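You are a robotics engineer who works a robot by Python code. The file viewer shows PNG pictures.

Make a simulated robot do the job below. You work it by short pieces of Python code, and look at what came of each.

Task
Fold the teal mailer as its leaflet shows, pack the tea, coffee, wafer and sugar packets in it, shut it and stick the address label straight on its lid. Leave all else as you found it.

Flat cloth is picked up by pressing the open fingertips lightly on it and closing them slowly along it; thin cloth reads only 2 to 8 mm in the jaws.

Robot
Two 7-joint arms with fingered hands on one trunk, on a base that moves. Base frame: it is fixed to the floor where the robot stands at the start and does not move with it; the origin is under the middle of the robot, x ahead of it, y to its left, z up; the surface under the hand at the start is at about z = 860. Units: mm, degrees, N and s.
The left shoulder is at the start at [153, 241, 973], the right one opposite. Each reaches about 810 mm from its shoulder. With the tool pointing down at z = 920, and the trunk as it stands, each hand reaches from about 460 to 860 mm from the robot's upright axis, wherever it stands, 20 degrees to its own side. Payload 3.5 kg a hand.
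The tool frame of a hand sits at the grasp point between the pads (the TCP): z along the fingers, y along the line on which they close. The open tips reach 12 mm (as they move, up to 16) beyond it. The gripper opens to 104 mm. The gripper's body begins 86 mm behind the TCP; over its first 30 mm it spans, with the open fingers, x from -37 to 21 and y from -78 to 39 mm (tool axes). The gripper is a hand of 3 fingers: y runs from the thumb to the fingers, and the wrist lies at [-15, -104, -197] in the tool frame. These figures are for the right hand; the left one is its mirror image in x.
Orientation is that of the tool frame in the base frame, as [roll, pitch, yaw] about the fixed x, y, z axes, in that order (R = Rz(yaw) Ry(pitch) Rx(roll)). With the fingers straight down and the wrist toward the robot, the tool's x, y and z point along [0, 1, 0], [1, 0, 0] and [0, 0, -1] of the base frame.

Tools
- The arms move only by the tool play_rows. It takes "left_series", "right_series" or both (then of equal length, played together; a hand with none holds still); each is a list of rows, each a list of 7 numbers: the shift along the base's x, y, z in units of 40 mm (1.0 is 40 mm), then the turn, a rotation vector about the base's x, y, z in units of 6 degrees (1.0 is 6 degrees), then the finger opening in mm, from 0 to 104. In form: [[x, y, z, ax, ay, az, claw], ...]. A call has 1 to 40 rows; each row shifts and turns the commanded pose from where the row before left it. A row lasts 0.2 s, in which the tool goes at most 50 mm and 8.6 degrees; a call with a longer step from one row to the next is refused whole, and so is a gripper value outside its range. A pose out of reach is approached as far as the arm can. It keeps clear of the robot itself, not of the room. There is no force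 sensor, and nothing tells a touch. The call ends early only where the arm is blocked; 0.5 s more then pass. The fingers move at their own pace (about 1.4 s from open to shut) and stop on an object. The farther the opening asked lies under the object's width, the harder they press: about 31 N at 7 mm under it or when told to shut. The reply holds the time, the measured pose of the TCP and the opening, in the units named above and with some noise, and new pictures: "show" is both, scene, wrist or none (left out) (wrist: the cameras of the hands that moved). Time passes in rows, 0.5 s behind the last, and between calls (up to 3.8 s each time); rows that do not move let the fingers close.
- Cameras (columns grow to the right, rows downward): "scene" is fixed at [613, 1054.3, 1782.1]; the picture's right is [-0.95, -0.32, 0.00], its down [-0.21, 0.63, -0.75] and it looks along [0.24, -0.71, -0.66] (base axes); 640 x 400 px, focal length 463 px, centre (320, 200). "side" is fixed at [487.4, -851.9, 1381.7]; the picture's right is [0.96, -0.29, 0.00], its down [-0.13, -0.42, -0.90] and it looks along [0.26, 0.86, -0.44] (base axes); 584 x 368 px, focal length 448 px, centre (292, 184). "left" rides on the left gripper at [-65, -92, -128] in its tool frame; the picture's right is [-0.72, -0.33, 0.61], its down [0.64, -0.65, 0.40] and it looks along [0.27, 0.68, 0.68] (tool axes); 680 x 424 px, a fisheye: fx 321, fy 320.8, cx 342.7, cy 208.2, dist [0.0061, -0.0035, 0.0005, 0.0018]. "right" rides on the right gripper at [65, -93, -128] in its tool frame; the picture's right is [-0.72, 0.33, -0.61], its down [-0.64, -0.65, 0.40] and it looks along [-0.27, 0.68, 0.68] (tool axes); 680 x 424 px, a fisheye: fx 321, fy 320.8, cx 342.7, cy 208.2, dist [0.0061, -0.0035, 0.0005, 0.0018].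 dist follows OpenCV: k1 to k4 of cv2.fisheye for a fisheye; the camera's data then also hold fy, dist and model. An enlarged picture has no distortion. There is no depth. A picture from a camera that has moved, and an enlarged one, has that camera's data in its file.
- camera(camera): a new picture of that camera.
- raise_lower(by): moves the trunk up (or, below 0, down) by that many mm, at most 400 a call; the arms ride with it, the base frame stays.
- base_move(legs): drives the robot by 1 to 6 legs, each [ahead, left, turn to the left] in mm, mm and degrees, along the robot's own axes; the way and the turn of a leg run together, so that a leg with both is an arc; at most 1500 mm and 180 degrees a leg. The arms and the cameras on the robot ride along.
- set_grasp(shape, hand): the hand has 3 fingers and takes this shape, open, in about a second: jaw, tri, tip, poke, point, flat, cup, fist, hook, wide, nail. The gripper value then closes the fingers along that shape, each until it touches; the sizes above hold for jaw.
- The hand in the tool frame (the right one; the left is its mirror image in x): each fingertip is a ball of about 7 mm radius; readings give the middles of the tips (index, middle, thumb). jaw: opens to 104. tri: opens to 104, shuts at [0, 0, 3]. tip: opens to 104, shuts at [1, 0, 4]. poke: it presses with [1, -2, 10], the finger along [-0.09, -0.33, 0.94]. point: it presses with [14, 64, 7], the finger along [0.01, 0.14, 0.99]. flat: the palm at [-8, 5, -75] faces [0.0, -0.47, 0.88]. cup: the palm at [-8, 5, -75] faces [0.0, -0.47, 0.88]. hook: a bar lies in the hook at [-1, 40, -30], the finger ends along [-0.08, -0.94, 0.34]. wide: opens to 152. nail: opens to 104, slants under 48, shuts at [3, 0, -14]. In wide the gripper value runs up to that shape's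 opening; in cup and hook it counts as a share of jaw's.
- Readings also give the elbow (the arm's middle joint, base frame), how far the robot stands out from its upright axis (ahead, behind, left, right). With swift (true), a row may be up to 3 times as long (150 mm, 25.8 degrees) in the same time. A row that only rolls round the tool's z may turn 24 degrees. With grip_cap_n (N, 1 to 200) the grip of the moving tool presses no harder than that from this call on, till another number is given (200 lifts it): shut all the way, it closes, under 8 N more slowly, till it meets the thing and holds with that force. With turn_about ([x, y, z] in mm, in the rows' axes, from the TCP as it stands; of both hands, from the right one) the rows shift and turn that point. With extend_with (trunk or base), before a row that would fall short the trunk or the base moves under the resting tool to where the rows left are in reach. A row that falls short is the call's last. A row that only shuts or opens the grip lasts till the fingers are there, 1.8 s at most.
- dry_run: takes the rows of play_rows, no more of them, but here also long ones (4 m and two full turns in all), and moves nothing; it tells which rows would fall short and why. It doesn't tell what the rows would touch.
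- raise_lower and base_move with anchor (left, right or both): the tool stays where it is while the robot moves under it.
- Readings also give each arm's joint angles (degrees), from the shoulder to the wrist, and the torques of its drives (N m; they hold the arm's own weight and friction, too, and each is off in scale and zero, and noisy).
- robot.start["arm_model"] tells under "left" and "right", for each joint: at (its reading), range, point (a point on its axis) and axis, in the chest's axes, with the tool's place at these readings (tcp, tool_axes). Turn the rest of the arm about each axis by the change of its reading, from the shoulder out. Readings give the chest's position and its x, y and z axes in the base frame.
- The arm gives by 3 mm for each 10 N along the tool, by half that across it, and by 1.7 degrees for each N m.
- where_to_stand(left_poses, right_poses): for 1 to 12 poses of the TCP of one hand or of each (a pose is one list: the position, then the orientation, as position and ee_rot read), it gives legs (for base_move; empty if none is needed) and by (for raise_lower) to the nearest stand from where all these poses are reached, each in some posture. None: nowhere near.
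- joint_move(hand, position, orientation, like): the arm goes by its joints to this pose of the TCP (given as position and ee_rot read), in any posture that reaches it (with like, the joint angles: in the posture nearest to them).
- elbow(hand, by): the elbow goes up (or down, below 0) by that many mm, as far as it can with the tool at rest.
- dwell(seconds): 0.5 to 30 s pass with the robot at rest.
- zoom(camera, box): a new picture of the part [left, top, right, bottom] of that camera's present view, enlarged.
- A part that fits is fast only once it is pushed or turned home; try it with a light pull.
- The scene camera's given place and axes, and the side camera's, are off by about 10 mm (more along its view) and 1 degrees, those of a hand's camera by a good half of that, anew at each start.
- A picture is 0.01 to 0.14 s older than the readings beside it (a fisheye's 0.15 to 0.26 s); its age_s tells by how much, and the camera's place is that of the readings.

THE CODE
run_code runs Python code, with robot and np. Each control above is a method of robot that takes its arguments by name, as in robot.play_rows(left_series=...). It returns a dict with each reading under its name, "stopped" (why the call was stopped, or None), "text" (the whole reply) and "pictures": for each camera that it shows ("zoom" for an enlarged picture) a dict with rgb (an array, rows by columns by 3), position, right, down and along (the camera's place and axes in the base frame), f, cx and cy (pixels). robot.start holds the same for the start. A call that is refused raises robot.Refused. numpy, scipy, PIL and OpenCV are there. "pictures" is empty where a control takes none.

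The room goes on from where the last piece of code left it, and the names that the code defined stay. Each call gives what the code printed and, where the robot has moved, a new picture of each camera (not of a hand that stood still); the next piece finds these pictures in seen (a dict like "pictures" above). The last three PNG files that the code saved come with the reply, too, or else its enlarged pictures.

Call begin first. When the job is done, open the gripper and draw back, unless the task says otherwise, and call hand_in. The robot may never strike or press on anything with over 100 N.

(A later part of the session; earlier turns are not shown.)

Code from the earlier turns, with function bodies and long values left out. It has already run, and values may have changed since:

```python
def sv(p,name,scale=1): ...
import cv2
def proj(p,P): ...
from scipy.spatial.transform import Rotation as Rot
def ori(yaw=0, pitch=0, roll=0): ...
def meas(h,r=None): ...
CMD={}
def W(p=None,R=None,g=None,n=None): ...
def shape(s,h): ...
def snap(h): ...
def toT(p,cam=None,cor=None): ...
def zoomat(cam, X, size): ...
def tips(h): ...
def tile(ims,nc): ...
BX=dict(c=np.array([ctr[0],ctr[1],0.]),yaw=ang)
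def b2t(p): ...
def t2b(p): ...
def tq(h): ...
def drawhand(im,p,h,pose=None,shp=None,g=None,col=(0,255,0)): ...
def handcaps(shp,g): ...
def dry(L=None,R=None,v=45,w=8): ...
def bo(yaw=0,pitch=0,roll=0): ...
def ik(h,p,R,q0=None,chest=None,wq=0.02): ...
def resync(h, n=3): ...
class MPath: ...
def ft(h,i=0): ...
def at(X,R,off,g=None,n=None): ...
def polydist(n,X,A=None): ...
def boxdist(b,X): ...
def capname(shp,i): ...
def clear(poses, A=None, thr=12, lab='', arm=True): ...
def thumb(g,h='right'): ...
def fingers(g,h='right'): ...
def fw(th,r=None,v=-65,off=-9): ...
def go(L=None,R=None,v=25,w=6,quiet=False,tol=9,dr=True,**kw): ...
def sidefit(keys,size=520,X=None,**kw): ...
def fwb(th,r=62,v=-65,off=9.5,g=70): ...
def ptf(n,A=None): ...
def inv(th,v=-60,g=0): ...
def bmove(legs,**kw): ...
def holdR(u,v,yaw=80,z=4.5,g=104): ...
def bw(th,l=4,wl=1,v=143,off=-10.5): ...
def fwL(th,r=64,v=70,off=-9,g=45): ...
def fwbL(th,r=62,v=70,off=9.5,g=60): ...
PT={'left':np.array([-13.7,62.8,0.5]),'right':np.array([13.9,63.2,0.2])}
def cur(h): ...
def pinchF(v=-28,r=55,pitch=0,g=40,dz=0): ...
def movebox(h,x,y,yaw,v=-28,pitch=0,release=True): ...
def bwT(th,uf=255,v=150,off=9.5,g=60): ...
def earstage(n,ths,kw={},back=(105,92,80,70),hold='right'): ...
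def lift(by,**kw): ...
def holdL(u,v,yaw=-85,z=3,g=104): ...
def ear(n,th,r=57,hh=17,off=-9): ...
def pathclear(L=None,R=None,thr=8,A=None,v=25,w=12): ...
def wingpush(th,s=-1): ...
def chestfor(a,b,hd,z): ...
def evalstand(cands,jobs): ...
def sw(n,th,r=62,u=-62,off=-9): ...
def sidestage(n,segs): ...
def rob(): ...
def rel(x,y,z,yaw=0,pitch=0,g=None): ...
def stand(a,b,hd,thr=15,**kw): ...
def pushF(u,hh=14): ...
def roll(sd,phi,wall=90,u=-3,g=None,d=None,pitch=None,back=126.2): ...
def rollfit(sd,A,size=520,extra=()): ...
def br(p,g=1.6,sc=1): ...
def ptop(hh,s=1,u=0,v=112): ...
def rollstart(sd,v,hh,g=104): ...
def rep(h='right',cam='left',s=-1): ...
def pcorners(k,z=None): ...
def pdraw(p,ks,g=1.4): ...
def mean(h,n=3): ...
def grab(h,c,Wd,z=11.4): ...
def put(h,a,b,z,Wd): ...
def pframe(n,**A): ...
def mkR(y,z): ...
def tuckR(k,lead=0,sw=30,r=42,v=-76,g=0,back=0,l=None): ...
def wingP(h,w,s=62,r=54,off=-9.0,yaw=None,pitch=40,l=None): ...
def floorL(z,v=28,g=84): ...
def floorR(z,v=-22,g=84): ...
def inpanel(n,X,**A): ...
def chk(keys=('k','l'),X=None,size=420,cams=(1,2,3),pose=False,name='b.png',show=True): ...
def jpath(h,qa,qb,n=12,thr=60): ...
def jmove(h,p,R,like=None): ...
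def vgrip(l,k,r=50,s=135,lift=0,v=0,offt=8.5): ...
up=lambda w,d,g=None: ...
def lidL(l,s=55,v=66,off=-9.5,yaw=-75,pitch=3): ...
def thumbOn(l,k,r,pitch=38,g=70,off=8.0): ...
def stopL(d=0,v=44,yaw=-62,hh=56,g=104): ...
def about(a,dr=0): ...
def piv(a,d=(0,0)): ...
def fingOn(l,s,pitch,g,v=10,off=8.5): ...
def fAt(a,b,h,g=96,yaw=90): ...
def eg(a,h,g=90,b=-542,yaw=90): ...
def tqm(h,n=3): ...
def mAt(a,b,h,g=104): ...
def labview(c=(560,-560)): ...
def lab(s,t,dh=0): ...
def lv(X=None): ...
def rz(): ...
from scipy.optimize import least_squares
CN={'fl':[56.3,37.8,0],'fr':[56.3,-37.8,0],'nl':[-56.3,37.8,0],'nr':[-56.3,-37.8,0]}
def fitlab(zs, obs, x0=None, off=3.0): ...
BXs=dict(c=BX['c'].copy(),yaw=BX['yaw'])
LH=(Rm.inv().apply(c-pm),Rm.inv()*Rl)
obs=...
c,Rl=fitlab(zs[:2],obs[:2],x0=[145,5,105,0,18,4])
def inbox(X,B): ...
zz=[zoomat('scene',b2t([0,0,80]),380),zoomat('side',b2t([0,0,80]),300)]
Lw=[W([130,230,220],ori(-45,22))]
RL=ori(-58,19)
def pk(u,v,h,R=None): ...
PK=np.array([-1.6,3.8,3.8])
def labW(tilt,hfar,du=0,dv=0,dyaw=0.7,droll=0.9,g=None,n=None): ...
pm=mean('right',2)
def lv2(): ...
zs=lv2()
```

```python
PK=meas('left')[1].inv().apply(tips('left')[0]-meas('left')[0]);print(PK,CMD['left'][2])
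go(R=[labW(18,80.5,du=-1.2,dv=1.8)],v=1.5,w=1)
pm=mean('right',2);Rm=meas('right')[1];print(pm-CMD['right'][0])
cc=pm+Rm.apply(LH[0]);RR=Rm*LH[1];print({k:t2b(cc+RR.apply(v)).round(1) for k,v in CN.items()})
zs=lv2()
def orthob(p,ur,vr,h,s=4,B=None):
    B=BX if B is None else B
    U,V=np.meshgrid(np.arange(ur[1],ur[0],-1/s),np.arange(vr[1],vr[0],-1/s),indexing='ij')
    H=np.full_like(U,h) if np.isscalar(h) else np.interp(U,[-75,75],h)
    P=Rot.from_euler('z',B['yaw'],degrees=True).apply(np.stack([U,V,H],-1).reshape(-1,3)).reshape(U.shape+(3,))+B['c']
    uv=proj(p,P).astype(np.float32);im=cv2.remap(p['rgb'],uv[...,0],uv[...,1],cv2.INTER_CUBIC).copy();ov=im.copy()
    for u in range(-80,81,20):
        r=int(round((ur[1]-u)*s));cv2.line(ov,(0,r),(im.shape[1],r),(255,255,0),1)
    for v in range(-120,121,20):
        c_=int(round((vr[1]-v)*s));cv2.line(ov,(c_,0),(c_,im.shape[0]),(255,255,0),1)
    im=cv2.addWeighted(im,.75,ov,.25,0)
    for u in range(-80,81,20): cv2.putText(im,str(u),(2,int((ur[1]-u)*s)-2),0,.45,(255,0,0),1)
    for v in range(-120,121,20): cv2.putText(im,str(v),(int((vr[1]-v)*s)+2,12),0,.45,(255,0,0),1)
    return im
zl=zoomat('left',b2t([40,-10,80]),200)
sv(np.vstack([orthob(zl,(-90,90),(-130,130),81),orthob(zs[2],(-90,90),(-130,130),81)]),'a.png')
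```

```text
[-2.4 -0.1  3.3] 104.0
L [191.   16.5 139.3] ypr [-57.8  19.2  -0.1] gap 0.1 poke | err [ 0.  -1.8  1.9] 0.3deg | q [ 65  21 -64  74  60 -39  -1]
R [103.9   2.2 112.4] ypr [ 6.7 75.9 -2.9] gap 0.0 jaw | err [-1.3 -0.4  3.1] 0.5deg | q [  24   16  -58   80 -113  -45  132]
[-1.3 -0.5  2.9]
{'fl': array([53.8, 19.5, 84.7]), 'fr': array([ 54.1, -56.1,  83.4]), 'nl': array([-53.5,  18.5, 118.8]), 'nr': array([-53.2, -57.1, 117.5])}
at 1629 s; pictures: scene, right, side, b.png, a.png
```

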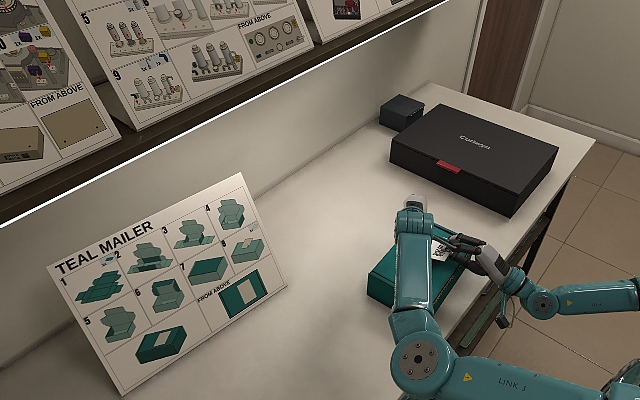

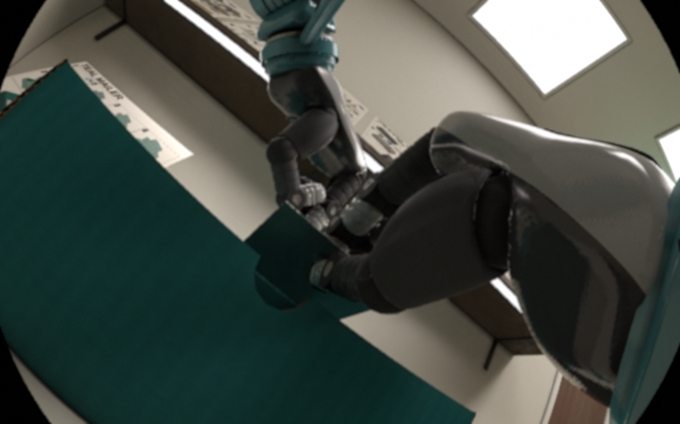

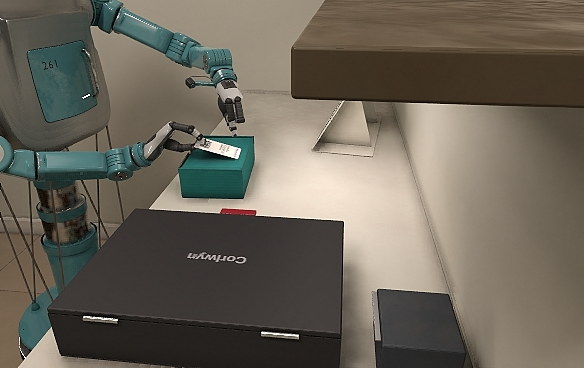

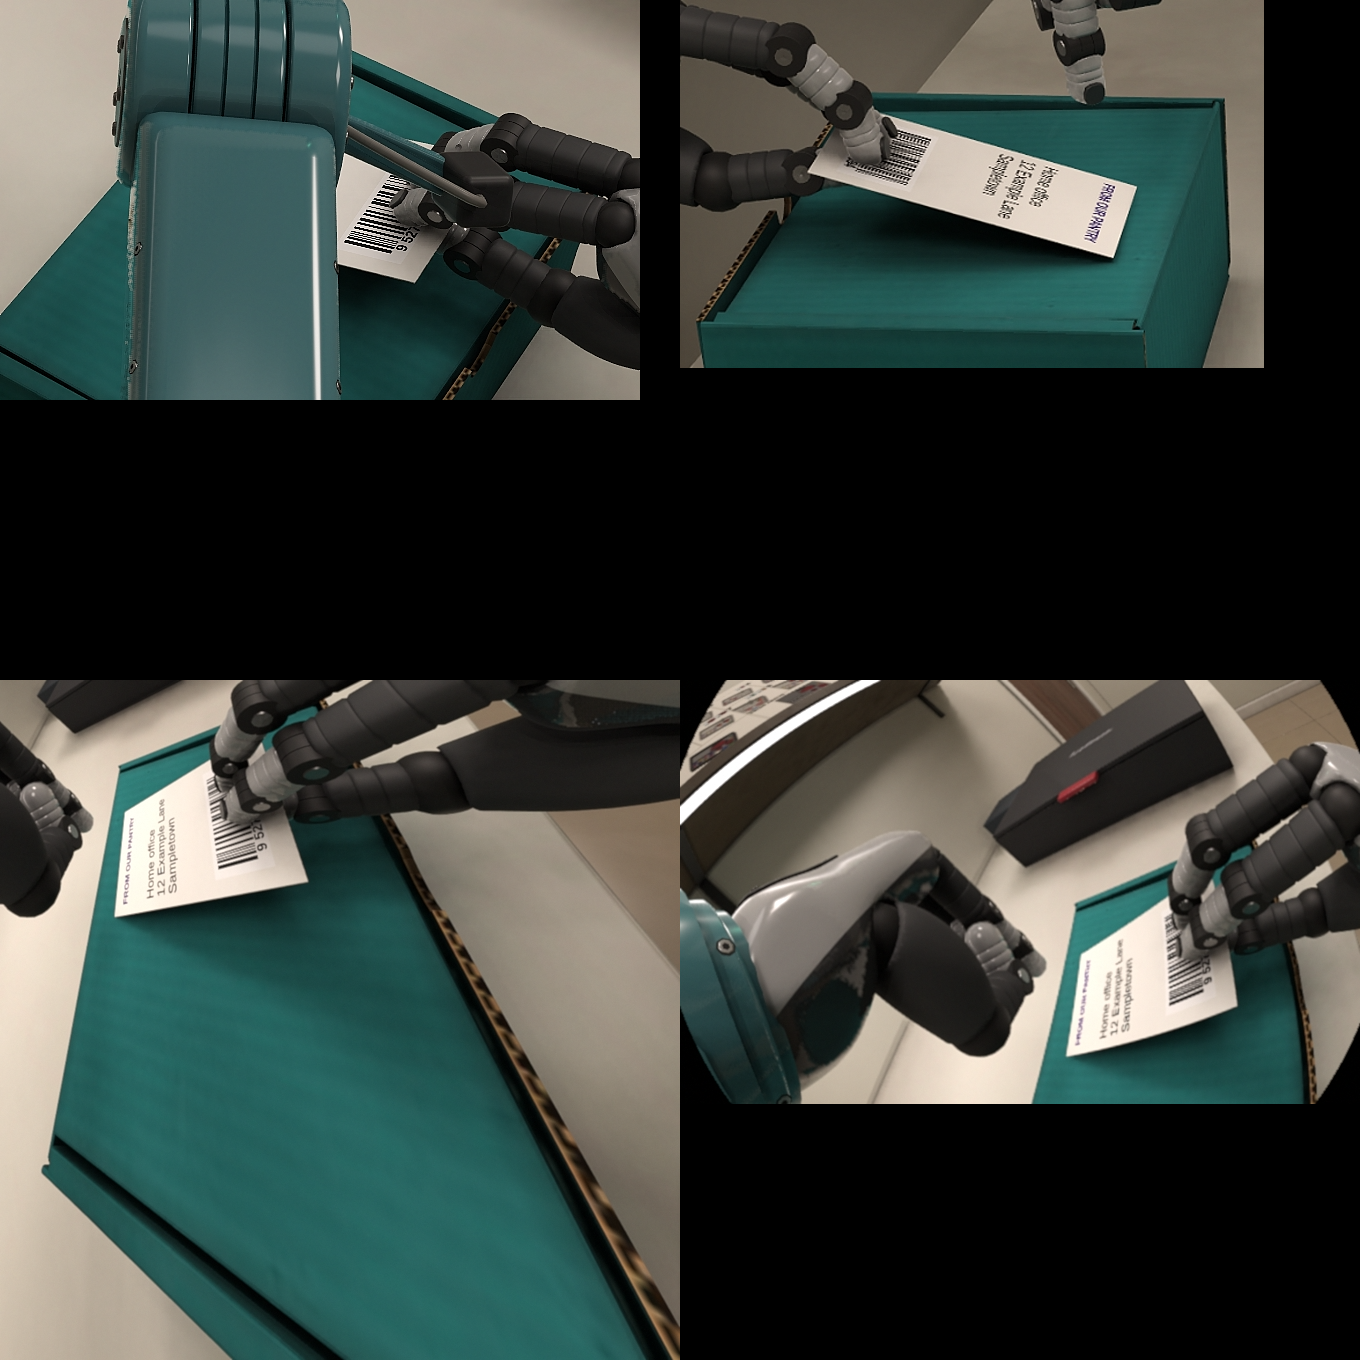

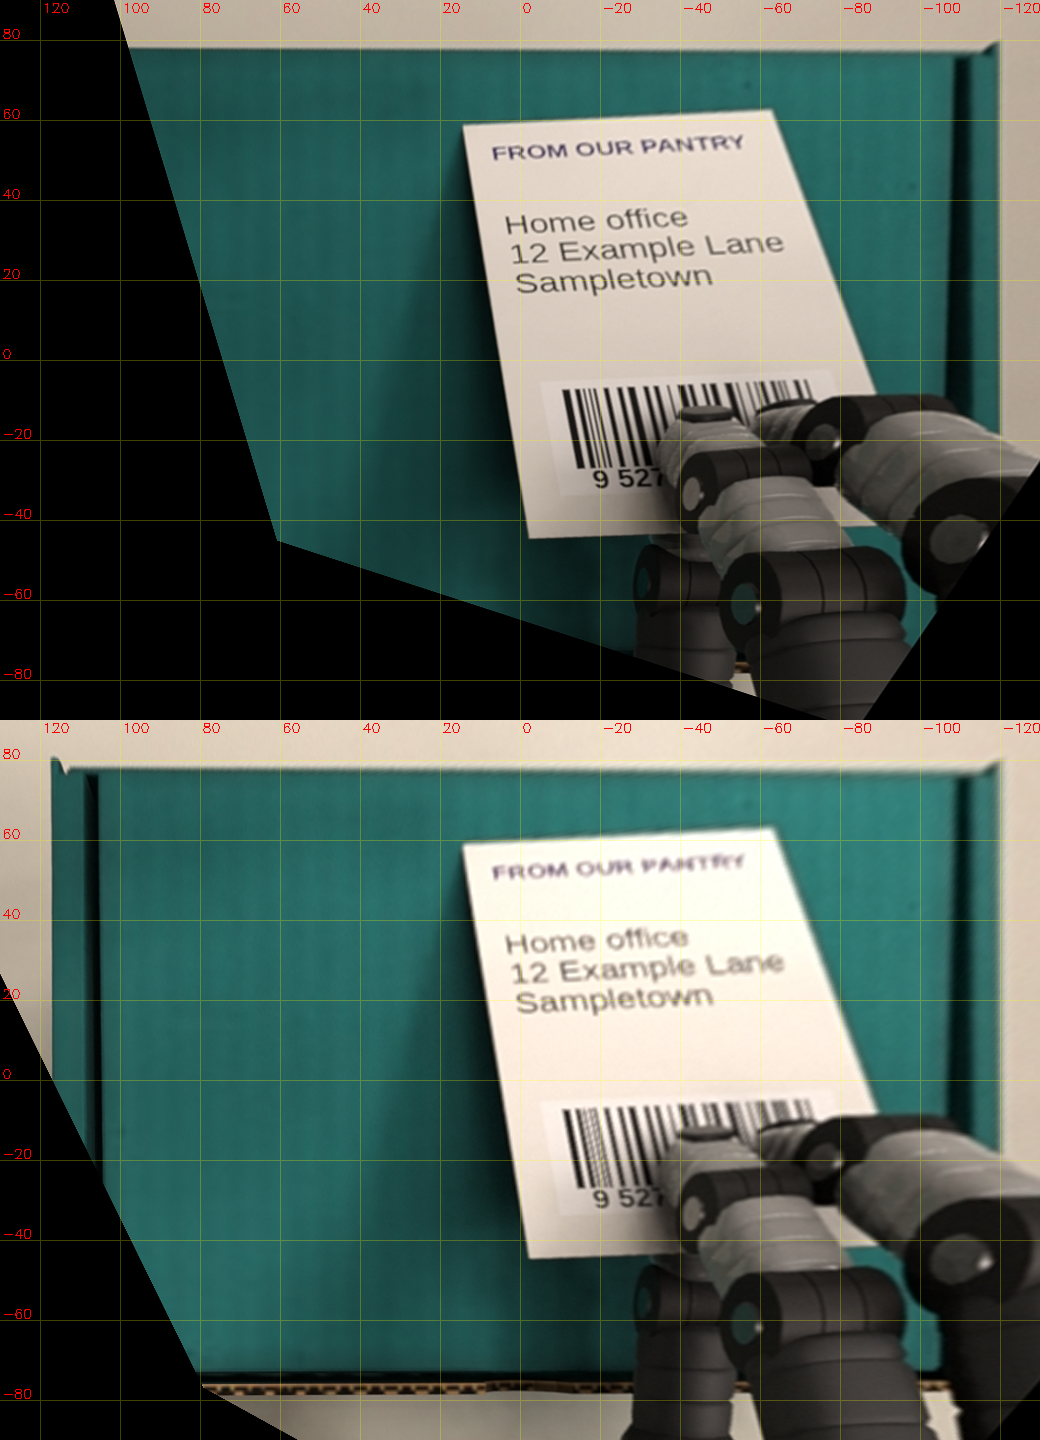

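```python
from scipy.ndimage import map_coordinates, gaussian_filter1d
def edgepts(z,c,R,rng=8):
    # sub-pixel points on the label's outline (white against teal)
    im=z['rgb'].astype(float);red=im[...,0];out=[];H,Wd=red.shape
    for k1,k2 in [('fl','fr'),('fr','nr'),('nr','nl'),('nl','fl')]:
        A,B=np.array(CN[k1]),np.array(CN[k2])
        for s in np.linspace(.04,.96,24):
            P=A+(B-A)*s;p=proj(z,c+R.apply(P));p2=proj(z,c+R.apply(P+(B-A)*.01));t=(p2-p)/np.linalg.norm(p2-p);n=np.array([t[1],-t[0]])
            if (proj(z,c)-p)@n>0: n=-n
            d=np.arange(-rng-4,rng+4.01,.25);xy=p+d[:,None]*n
            if xy.min()<1 or xy[:,0].max()>Wd-2 or xy[:,1].max()>H-2: continue
            pr=[map_coordinates(im[...,i],[xy[:,1],xy[:,0]],order=1) for i in range(3)]
            g=np.gradient(gaussian_filter1d(pr[0],3));j=16+np.argmin(g[16:-16])
            ins,outs=max(j-14,0),min(j+14,len(d)-1)
            if pr[0][ins]>110 and pr[0][outs]<0.62*pr[1][outs] and pr[0][ins]-pr[0][outs]>70: out.append((k1,k2,xy[j]))
    return out
def fitlabE(zs,x0,off=2.0,flat=None,it=3,rng=(14,6,4)):
    x=np.r_[x0,np.zeros(2*len(zs))]
    for i in range(it):
        R=Rot.from_euler('xyz',x[3:6],degrees=True)
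        E=[edgepts(z,x[:3],R,rng[i]+ (int(np.abs(x[6:]).max()*3))) for z in zs]
        def res(x):
            R=Rot.from_euler('xyz',x[3:6],degrees=True);r=[]
            for j,(z,e) in enumerate(zip(zs,E)):
                sc=np.linalg.norm(z['position']-x[:3])/z['f'];C={k:proj(z,x[:3]+R.apply(v))+x[6+2*j:8+2*j]/sc for k,v in CN.items()}
                for k1,k2,p in e:
                    t=C[k2]-C[k1];t/=np.linalg.norm(t);r.append(((p-C[k1])[0]*t[1]-(p-C[k1])[1]*t[0])*sc/0.15)
            r=np.r_[r,x[6:]/off*3]
            if flat is not None: r=np.r_[r,(x[2]-flat)*10]
            return r
        s=least_squares(res,x,loss='soft_l1');x=s.x
    print('label',x[:6].round(2),'shifts',x[6:].round(1),[len(e) for e in E],'med',np.median(np.abs(s.fun)*.15).round(2))
    return x[:3],Rot.from_euler('xyz',x[3:6],degrees=True)
x0=np.r_[cc+[4,-3,-2],0,17,5]
for sel in ([zl],[zs[2]],[zl,zs[1]]):
    c,Rl=fitlabE(sel,x0);print({k:t2b(c+Rl.apply(v)).round(1) for k,v in CN.items()})
sv(zl['rgb'],'b.png')
```

```text
label [150.    5.5  99.6  -1.   16.5   5.8] shifts [-0.1  0.1] [74] med 0.0
{'fl': array([57.1, 15.1, 83. ]), 'fr': array([ 59.7, -60.4,  84.2]), 'nl': array([-50.9,  11.9, 114.9]), 'nr': array([-48.2, -63.7, 116.2])}
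label [150.1   5.8 100.1  -1.1  16.4   5.8] shifts [0.2 0. ] [74] med 0.02
{'fl': array([57.1, 15.5, 83.5]), 'fr': array([ 59.9, -60.1,  84.9]), 'nl': array([-50.8,  12.1, 115.3]), 'nr': array([-48.1, -63.4, 116.7])}
label [149.5   4.5 100.4  -1.5  16.6   5.3] shifts [-0.4  1.7 -0.3  1.2] [74, 67] med 0.03
{'fl': array([56.6, 13.8, 83.3]), 'fr': array([ 58.9, -61.8,  85.2]), 'nl': array([-51.3,  11.3, 115.5]), 'nr': array([-49. , -64.2, 117.4])}
at 1629 s; pictures: b.png
```

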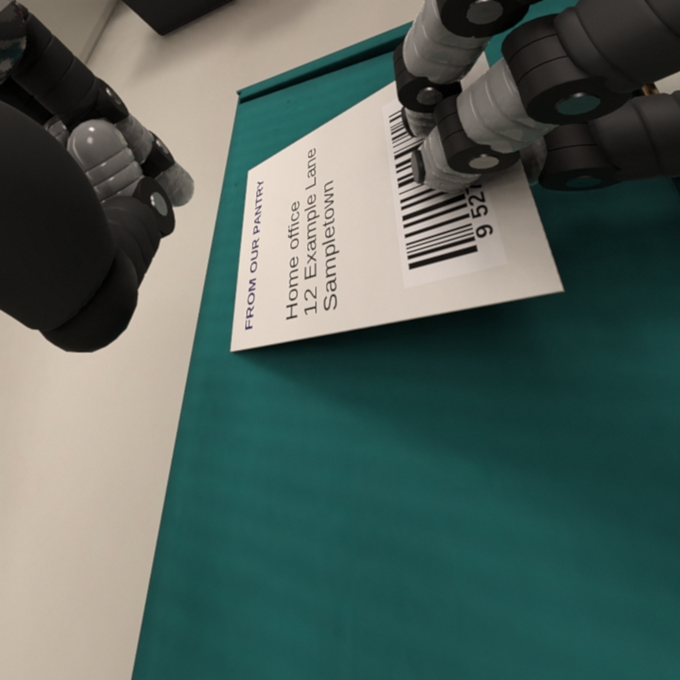

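```python
zsd=zoomat('side',b2t([40,-19.5,82.]),170)
sv(np.vstack([orthob(zsd,(30,90),(-130,130),80,B=BXs),orthob(zs[1],(-90,90),(-130,130),80,B=BXs)]),'a.png')
c,Rl=fitlabE([zs[1]],np.r_[cc+[4,-6,-2],0,17,5]);print({k:inbox(c+Rl.apply(v),BXs).round(1) for k,v in CN.items()})
sv(cv2.resize(zsd['rgb'],None,fx=2,fy=2,interpolation=cv2.INTER_CUBIC),'b.png')
```

```text
label [  397.2 -1016.5   527.1   -22.6    17.2     6.4] shifts [-0.  0.] [25] med 0.0
{'fl': array([  227.7, -1018.7,   496.6]), 'fr': array([  239.2, -1088.1,   524.3]), 'nl': array([  120.2, -1023.2,   529.9]), 'nr': array([  131.8, -1092.6,   557.6])}
at 1629 s; pictures: a.png, b.png
```

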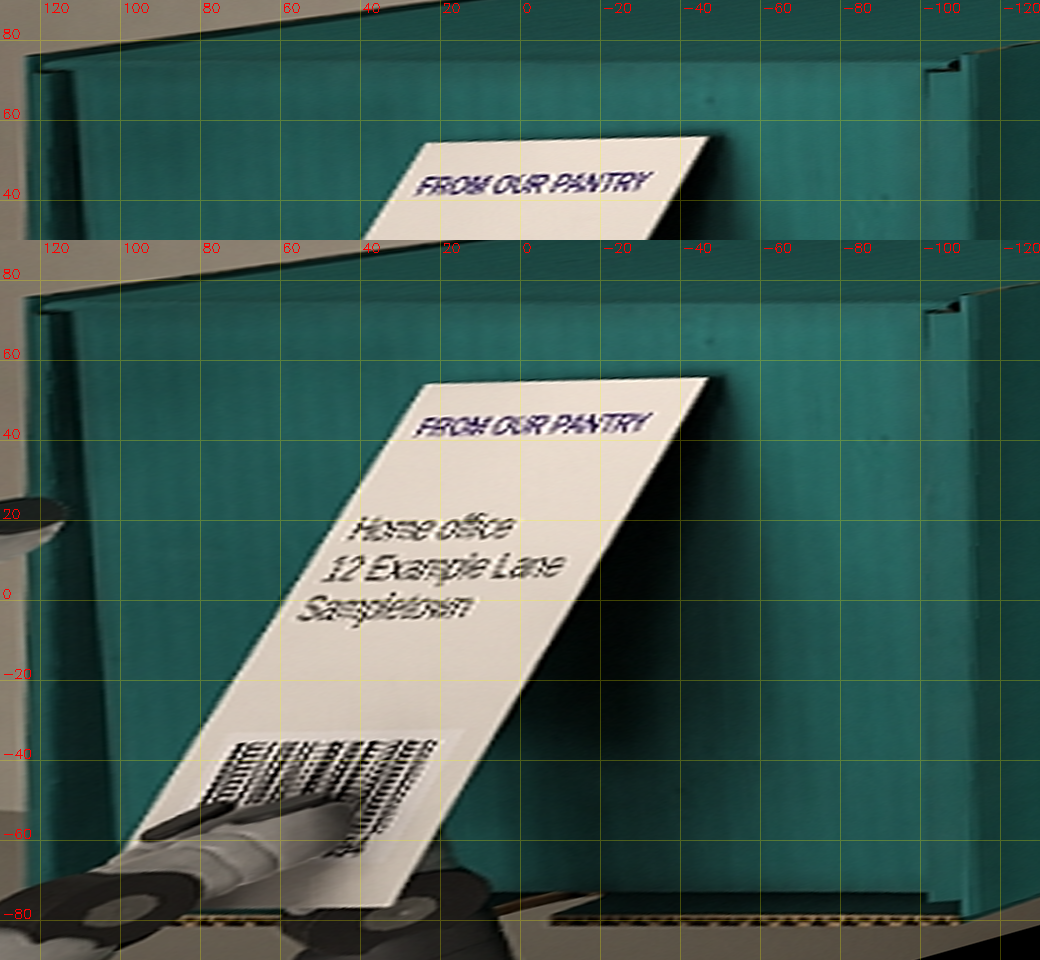

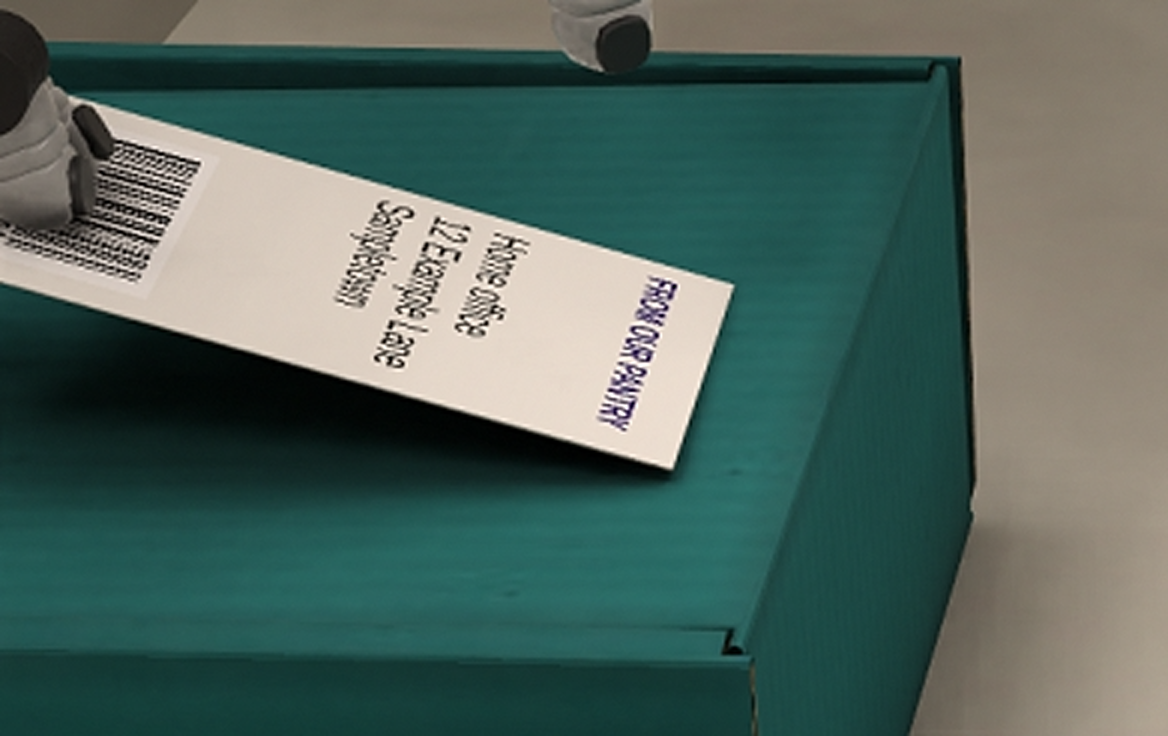

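```python
P=dict(du=-1.2,dv=1.8,dyaw=0.7,droll=0.9)
go(R=[labW(18,87,**P)],v=1.5,w=1)
P=dict(du=-1.5,dv=3.5,dyaw=-1.2,droll=1.8)
go(R=[labW(18,87,**P)],v=1,w=0.5)
def mlab(x0=None,show=True):
    zl=zoomat('left',b2t([30,-15,85]),200)
    c,Rl=fitlabE([zl],[150,5.5,102,0,17,4] if x0 is None else x0,rng=(22,8,4));print({k:t2b(c+Rl.apply(v)).round(1) for k,v in CN.items()})
    zsd=zoomat('side',b2t([0,-19.5,90.]),220)
    if show: sv(np.vstack([orthob(zl,(-70,90),(-130,130),82),orthob(zsd,(30,90),(-130,130),80,B=BXs),np.pad(zsd['rgb'],((0,0),(0,1040-584),(0,0)))]),'a.png')
    return c,Rl
c,Rl=mlab()
```

```text
L [190.9  16.4 139.3] ypr [-57.8  19.2  -0.1] gap 0.1 poke | err [-0.1 -1.8  1.9] 0.3deg | q [ 65  21 -64  74  60 -39  -1]
R [107.3   0.3 117.5] ypr [ 6.9 75.9 -2.9] gap 0.0 jaw | err [ 2.1 -2.4  1.7] 0.3deg | q [  24   16  -57   82 -112  -44  131]
L [191.   16.5 139.3] ypr [-57.8  19.2  -0.1] gap 0.1 poke | err [ 0.  -1.8  1.9] 0.3deg | q [ 65  21 -64  74  60 -39  -1]
R [105.2   5.4 116.4] ypr [ 4.9 76.  -2.4] gap 0.0 jaw | err [ 0.8 -2.1  0.7] 0.4deg | q [  23   15  -56   81 -112  -45  129]
label [149.3   9.1 105.2  -0.2  18.    4.3] shifts [-0.1  0.2] [74] med 0.02
{'fl': array([57.2, 17.4, 87.7]), 'fr': array([ 57.7, -58.1,  88. ]), 'nl': array([-49.8,  16.9, 122.5]), 'nr': array([-49.4, -58.7, 122.8])}
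at 1632 s; pictures: scene, right, side, a.png
```

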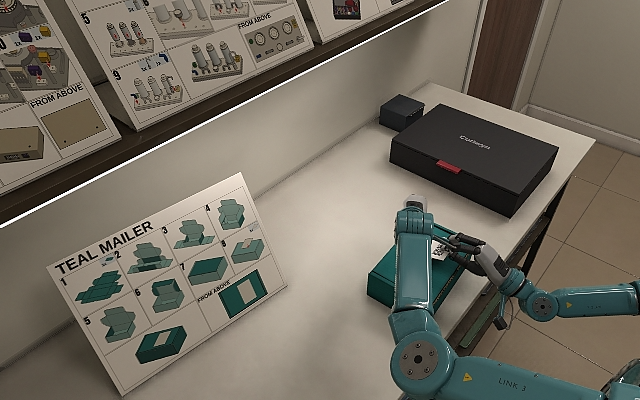

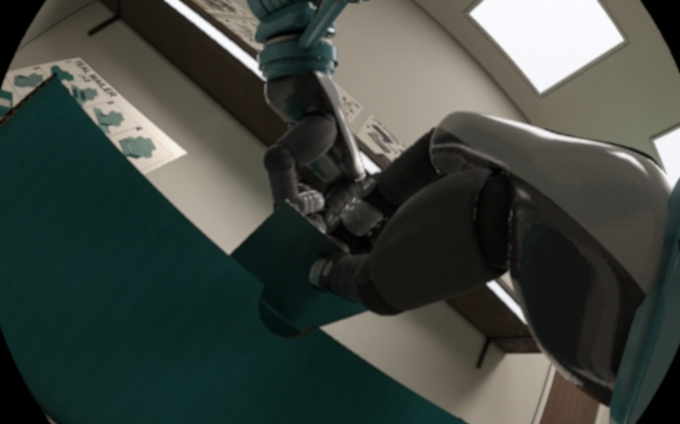

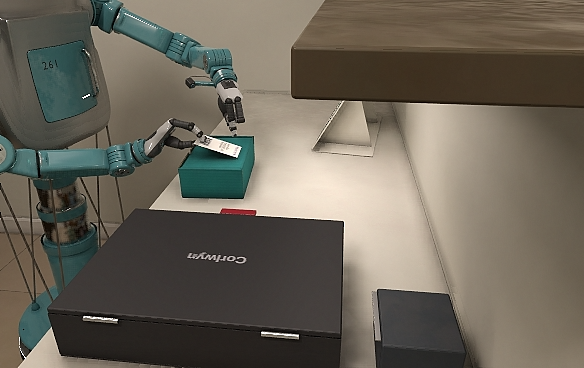

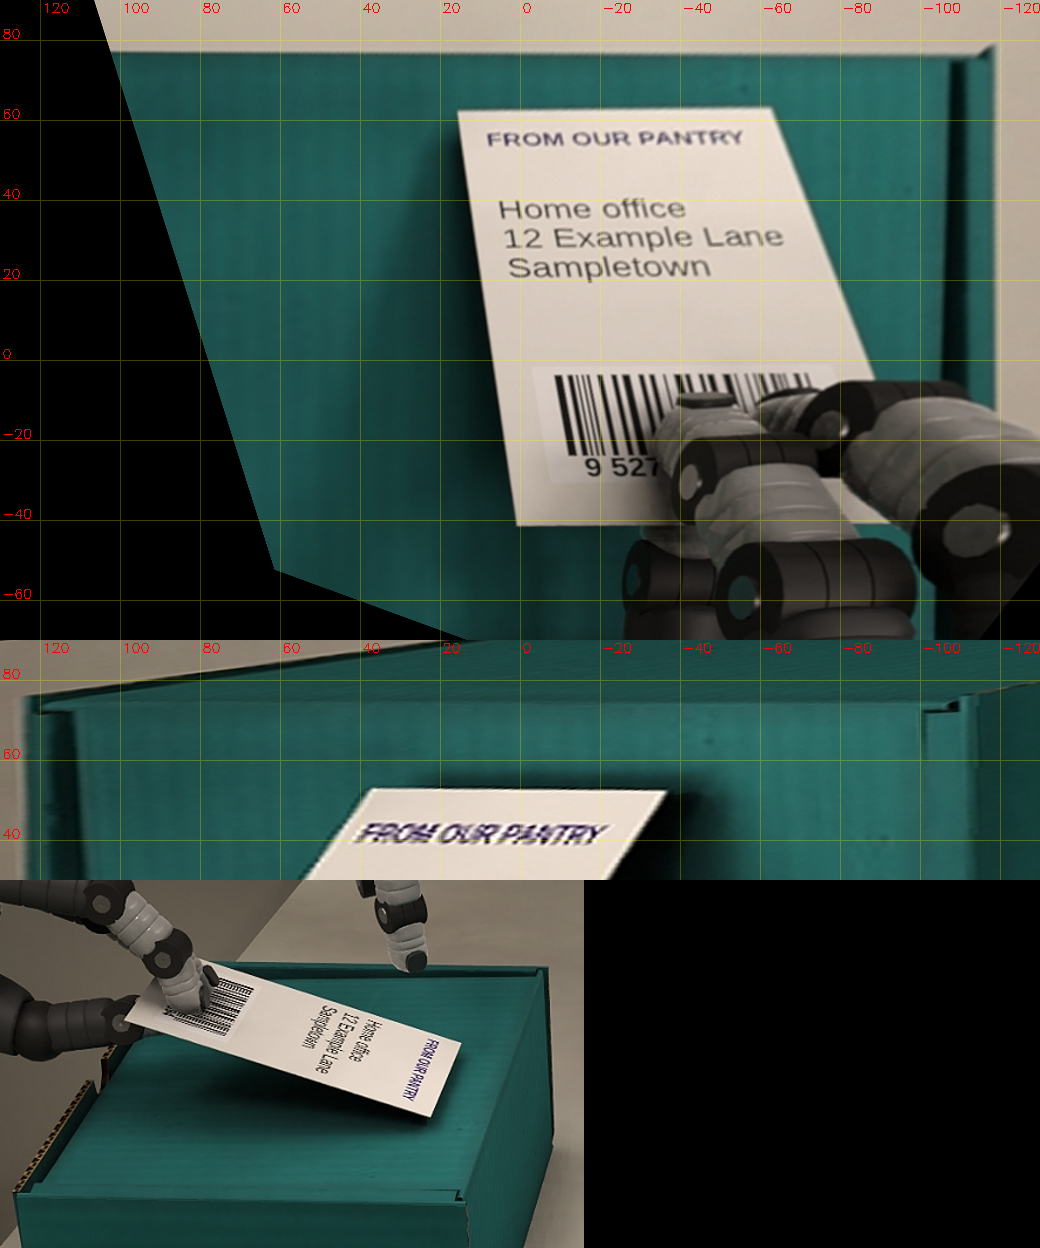

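```python
P['du']=-2.0
go(R=[labW(18,80.5,**P)],v=1,w=0.5)
c,Rl=mlab([149,9,99,0,17,4.3])
print(t2b(tips('left')[0]))
```

```text
L [191.   16.5 139.3] ypr [-57.8  19.2  -0.1] gap 0.1 poke | err [ 0.  -1.8  1.9] 0.3deg | q [ 65  21 -64  74  60 -39  -1]
R [104.5   6.5 111. ] ypr [ 5.2 76.  -2.3] gap 0.0 jaw | err [ 0.6 -1.   1.8] 0.4deg | q [  23   14  -57   80 -112  -46  130]
label [148.3   9.5 100.1  -0.1  17.6   4.1] shifts [-0.1  0.2] [75] med 0.01
{'fl': array([56.6, 17.7, 83.1]), 'fr': array([ 56.7, -57.9,  83.2]), 'nl': array([-50.7,  17.6, 117.1]), 'nr': array([-50.6, -58. , 117.2])}
[ 44.4 -18.2 136.2]
at 1633 s; pictures: scene, right, side, a.png
```

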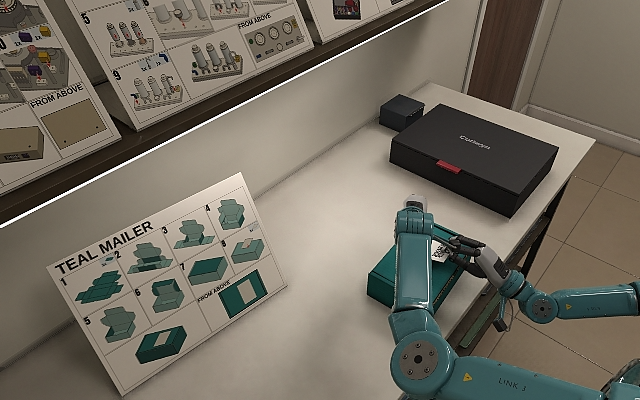

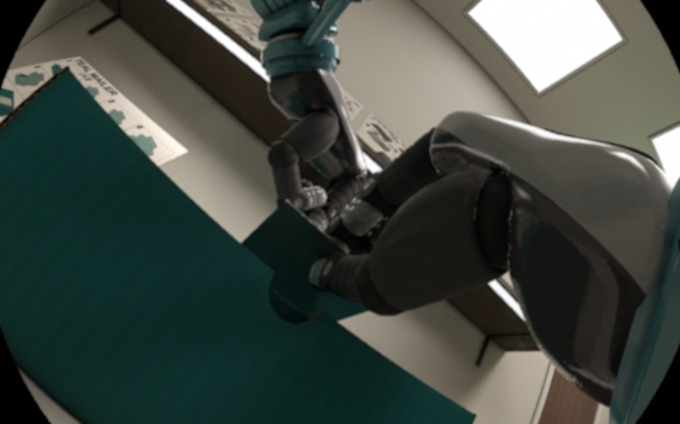

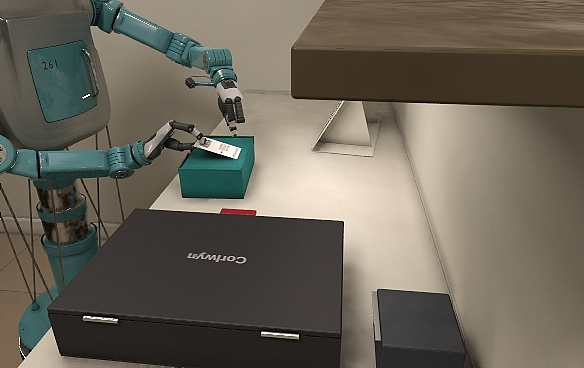

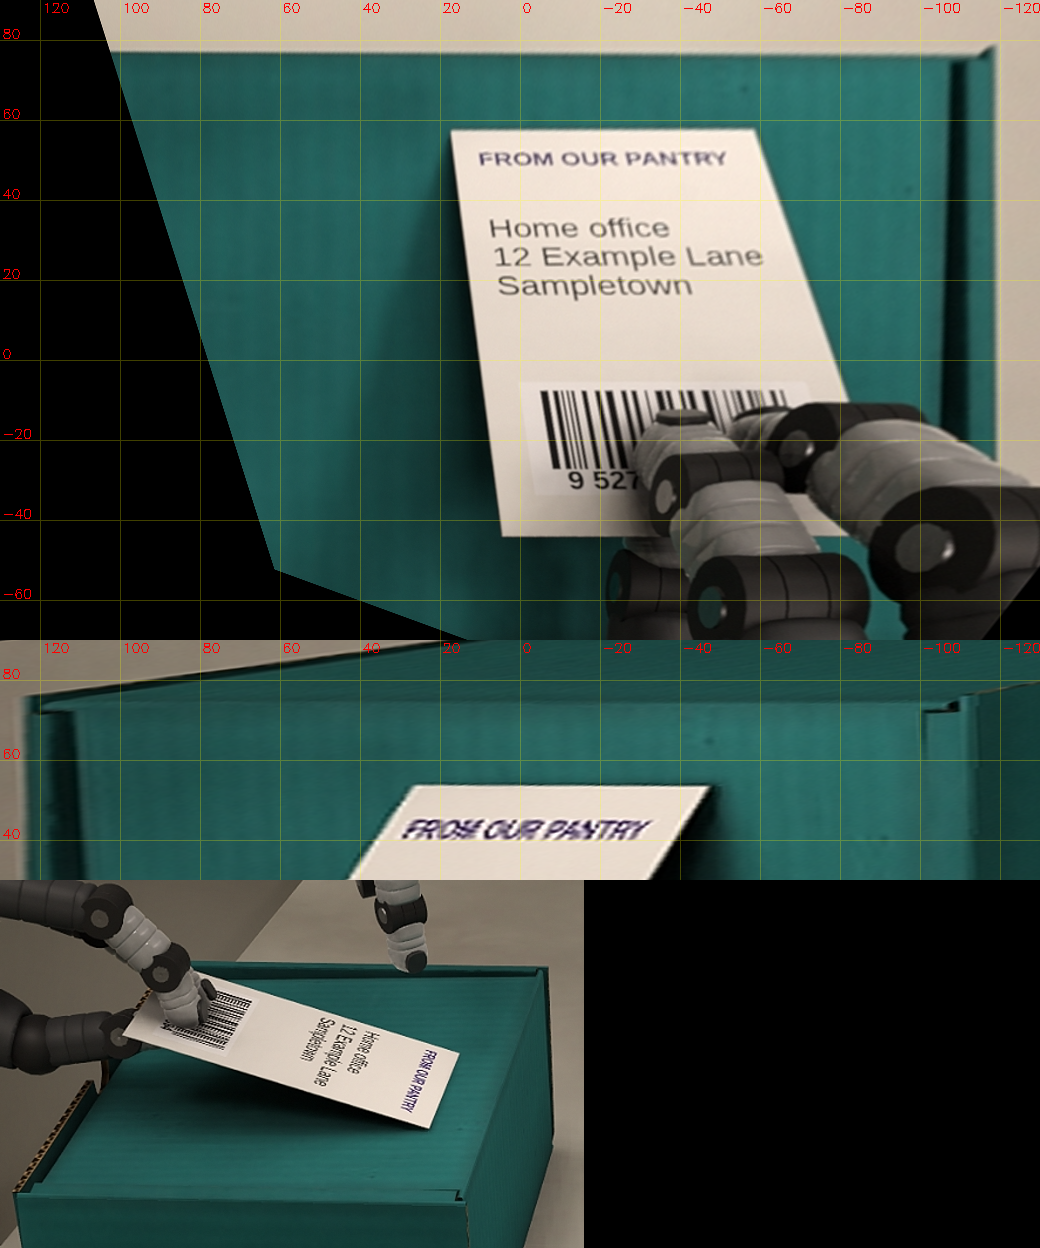

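```python
pathclear(L=[pk(52,-19.5,88)],thr=25)
go(L=[pk(52,-19.5,99)],v=6)
T0,tp=tqm('left',2);print(t2b(tp[0]),T0)
zl=zoomat('left',b2t([40,-19,88]),130);zsd=zoomat('side',b2t([30,-19.5,95.]),150)
sv(tile([zl['rgb'],zsd['rgb']],2),'b.png')
```

```text
0 L-l:I3=22
1 L-b:I2=19,I3=9 | L-l:I2=12,I3=-1,T2=16,T3=18
L [198.9  13.4 103.3] ypr [-57.8  19.2  -0.1] gap 0.1 poke | err [ 0.3 -2.3  1.1] 0.3deg | q [ 63  18 -64  67  63 -35  -7]
R [104.9   6.6 111. ] ypr [ 5.2 76.  -2.3] gap 0.0 jaw | err [ 1.  -0.8  1.8] 0.4deg | q [  24   14  -57   80 -112  -46  130]
[ 52.  -22.  100.4] [16.2 -0.4  5.3  3.8  0.2  0.7  0. ]
at 1636 s; pictures: scene, left, side, b.png
```

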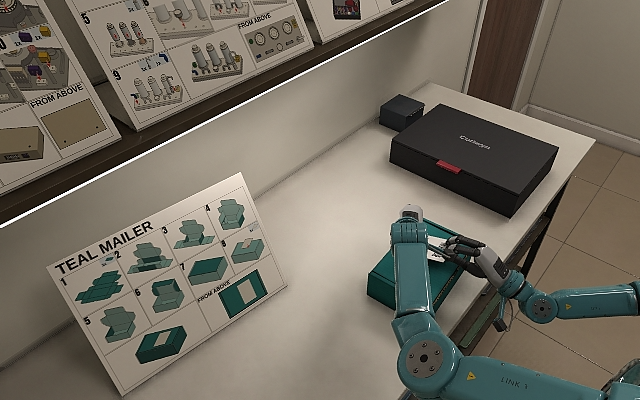

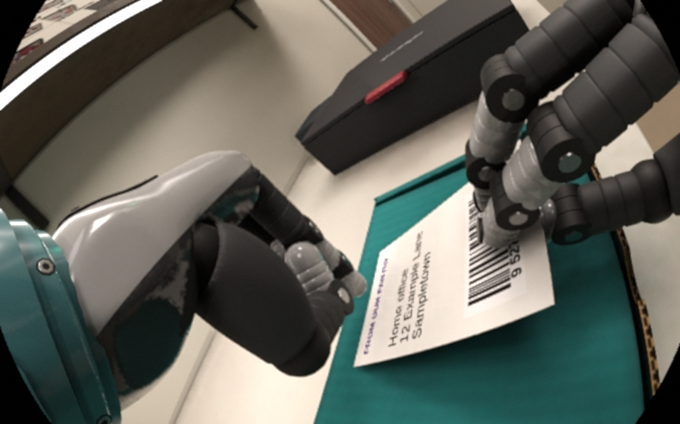

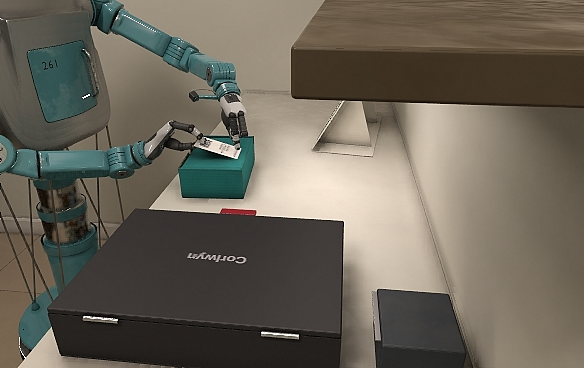

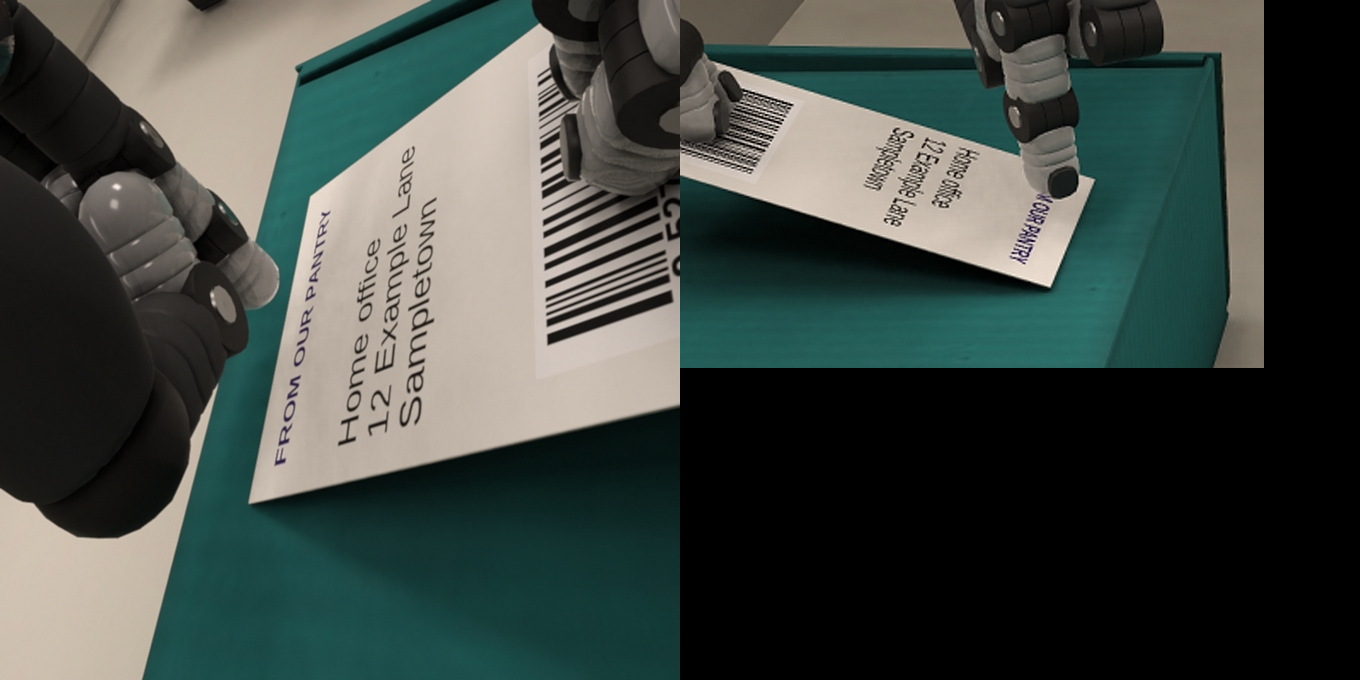

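```python
for h in (93,89.5,87):
    go(L=[pk(50.5,-18,h)],v=1.5,quiet=True)
    T1,tp=tqm('left',2);print(h,t2b(tp[0]).round(1),(meas('left')[0]-CMD['left'][0]).round(1),(T1-T0).round(1))
zl=zoomat('left',b2t([30,-19,88]),170);zsd=zoomat('side',b2t([0,-19.5,95.]),200)
sv(tile([zl['rgb'],zsd['rgb']],2),'b.png')
c,Rl=fitlabE([zl],[148.3,9.5,100,0,17.6,4.1]);print({k:t2b(c+Rl.apply(v)).round(1) for k,v in CN.items()})
```

```text
93 [ 51.3 -18.7  96. ] [ 0.9 -0.6  3. ] [-0.3 -0.   0.1 -0.1 -0.   0.  -0. ]
89.5 [ 50.8 -19.5  91.9] [ 0.5 -1.5  2.3] [-0.5  0.   0.1 -0.  -0.  -0.  -0. ]
87 [ 52.6 -18.5  90. ] [ 2.2 -0.3  2.9] [-0.5 -0.1 -0.1 -0.2 -0.  -0.1  0. ]
label [149.1   9.1  98.9   0.3  17.2   4.1] shifts [-0.  0.] [63] med 0.01
{'fl': array([57.6, 17.2, 82.4]), 'fr': array([ 57.5, -58.4,  82. ]), 'nl': array([-49.9,  17.1, 115.8]), 'nr': array([-50. , -58.5, 115.4])}
at 1642 s; pictures: scene, left, side, b.png
```

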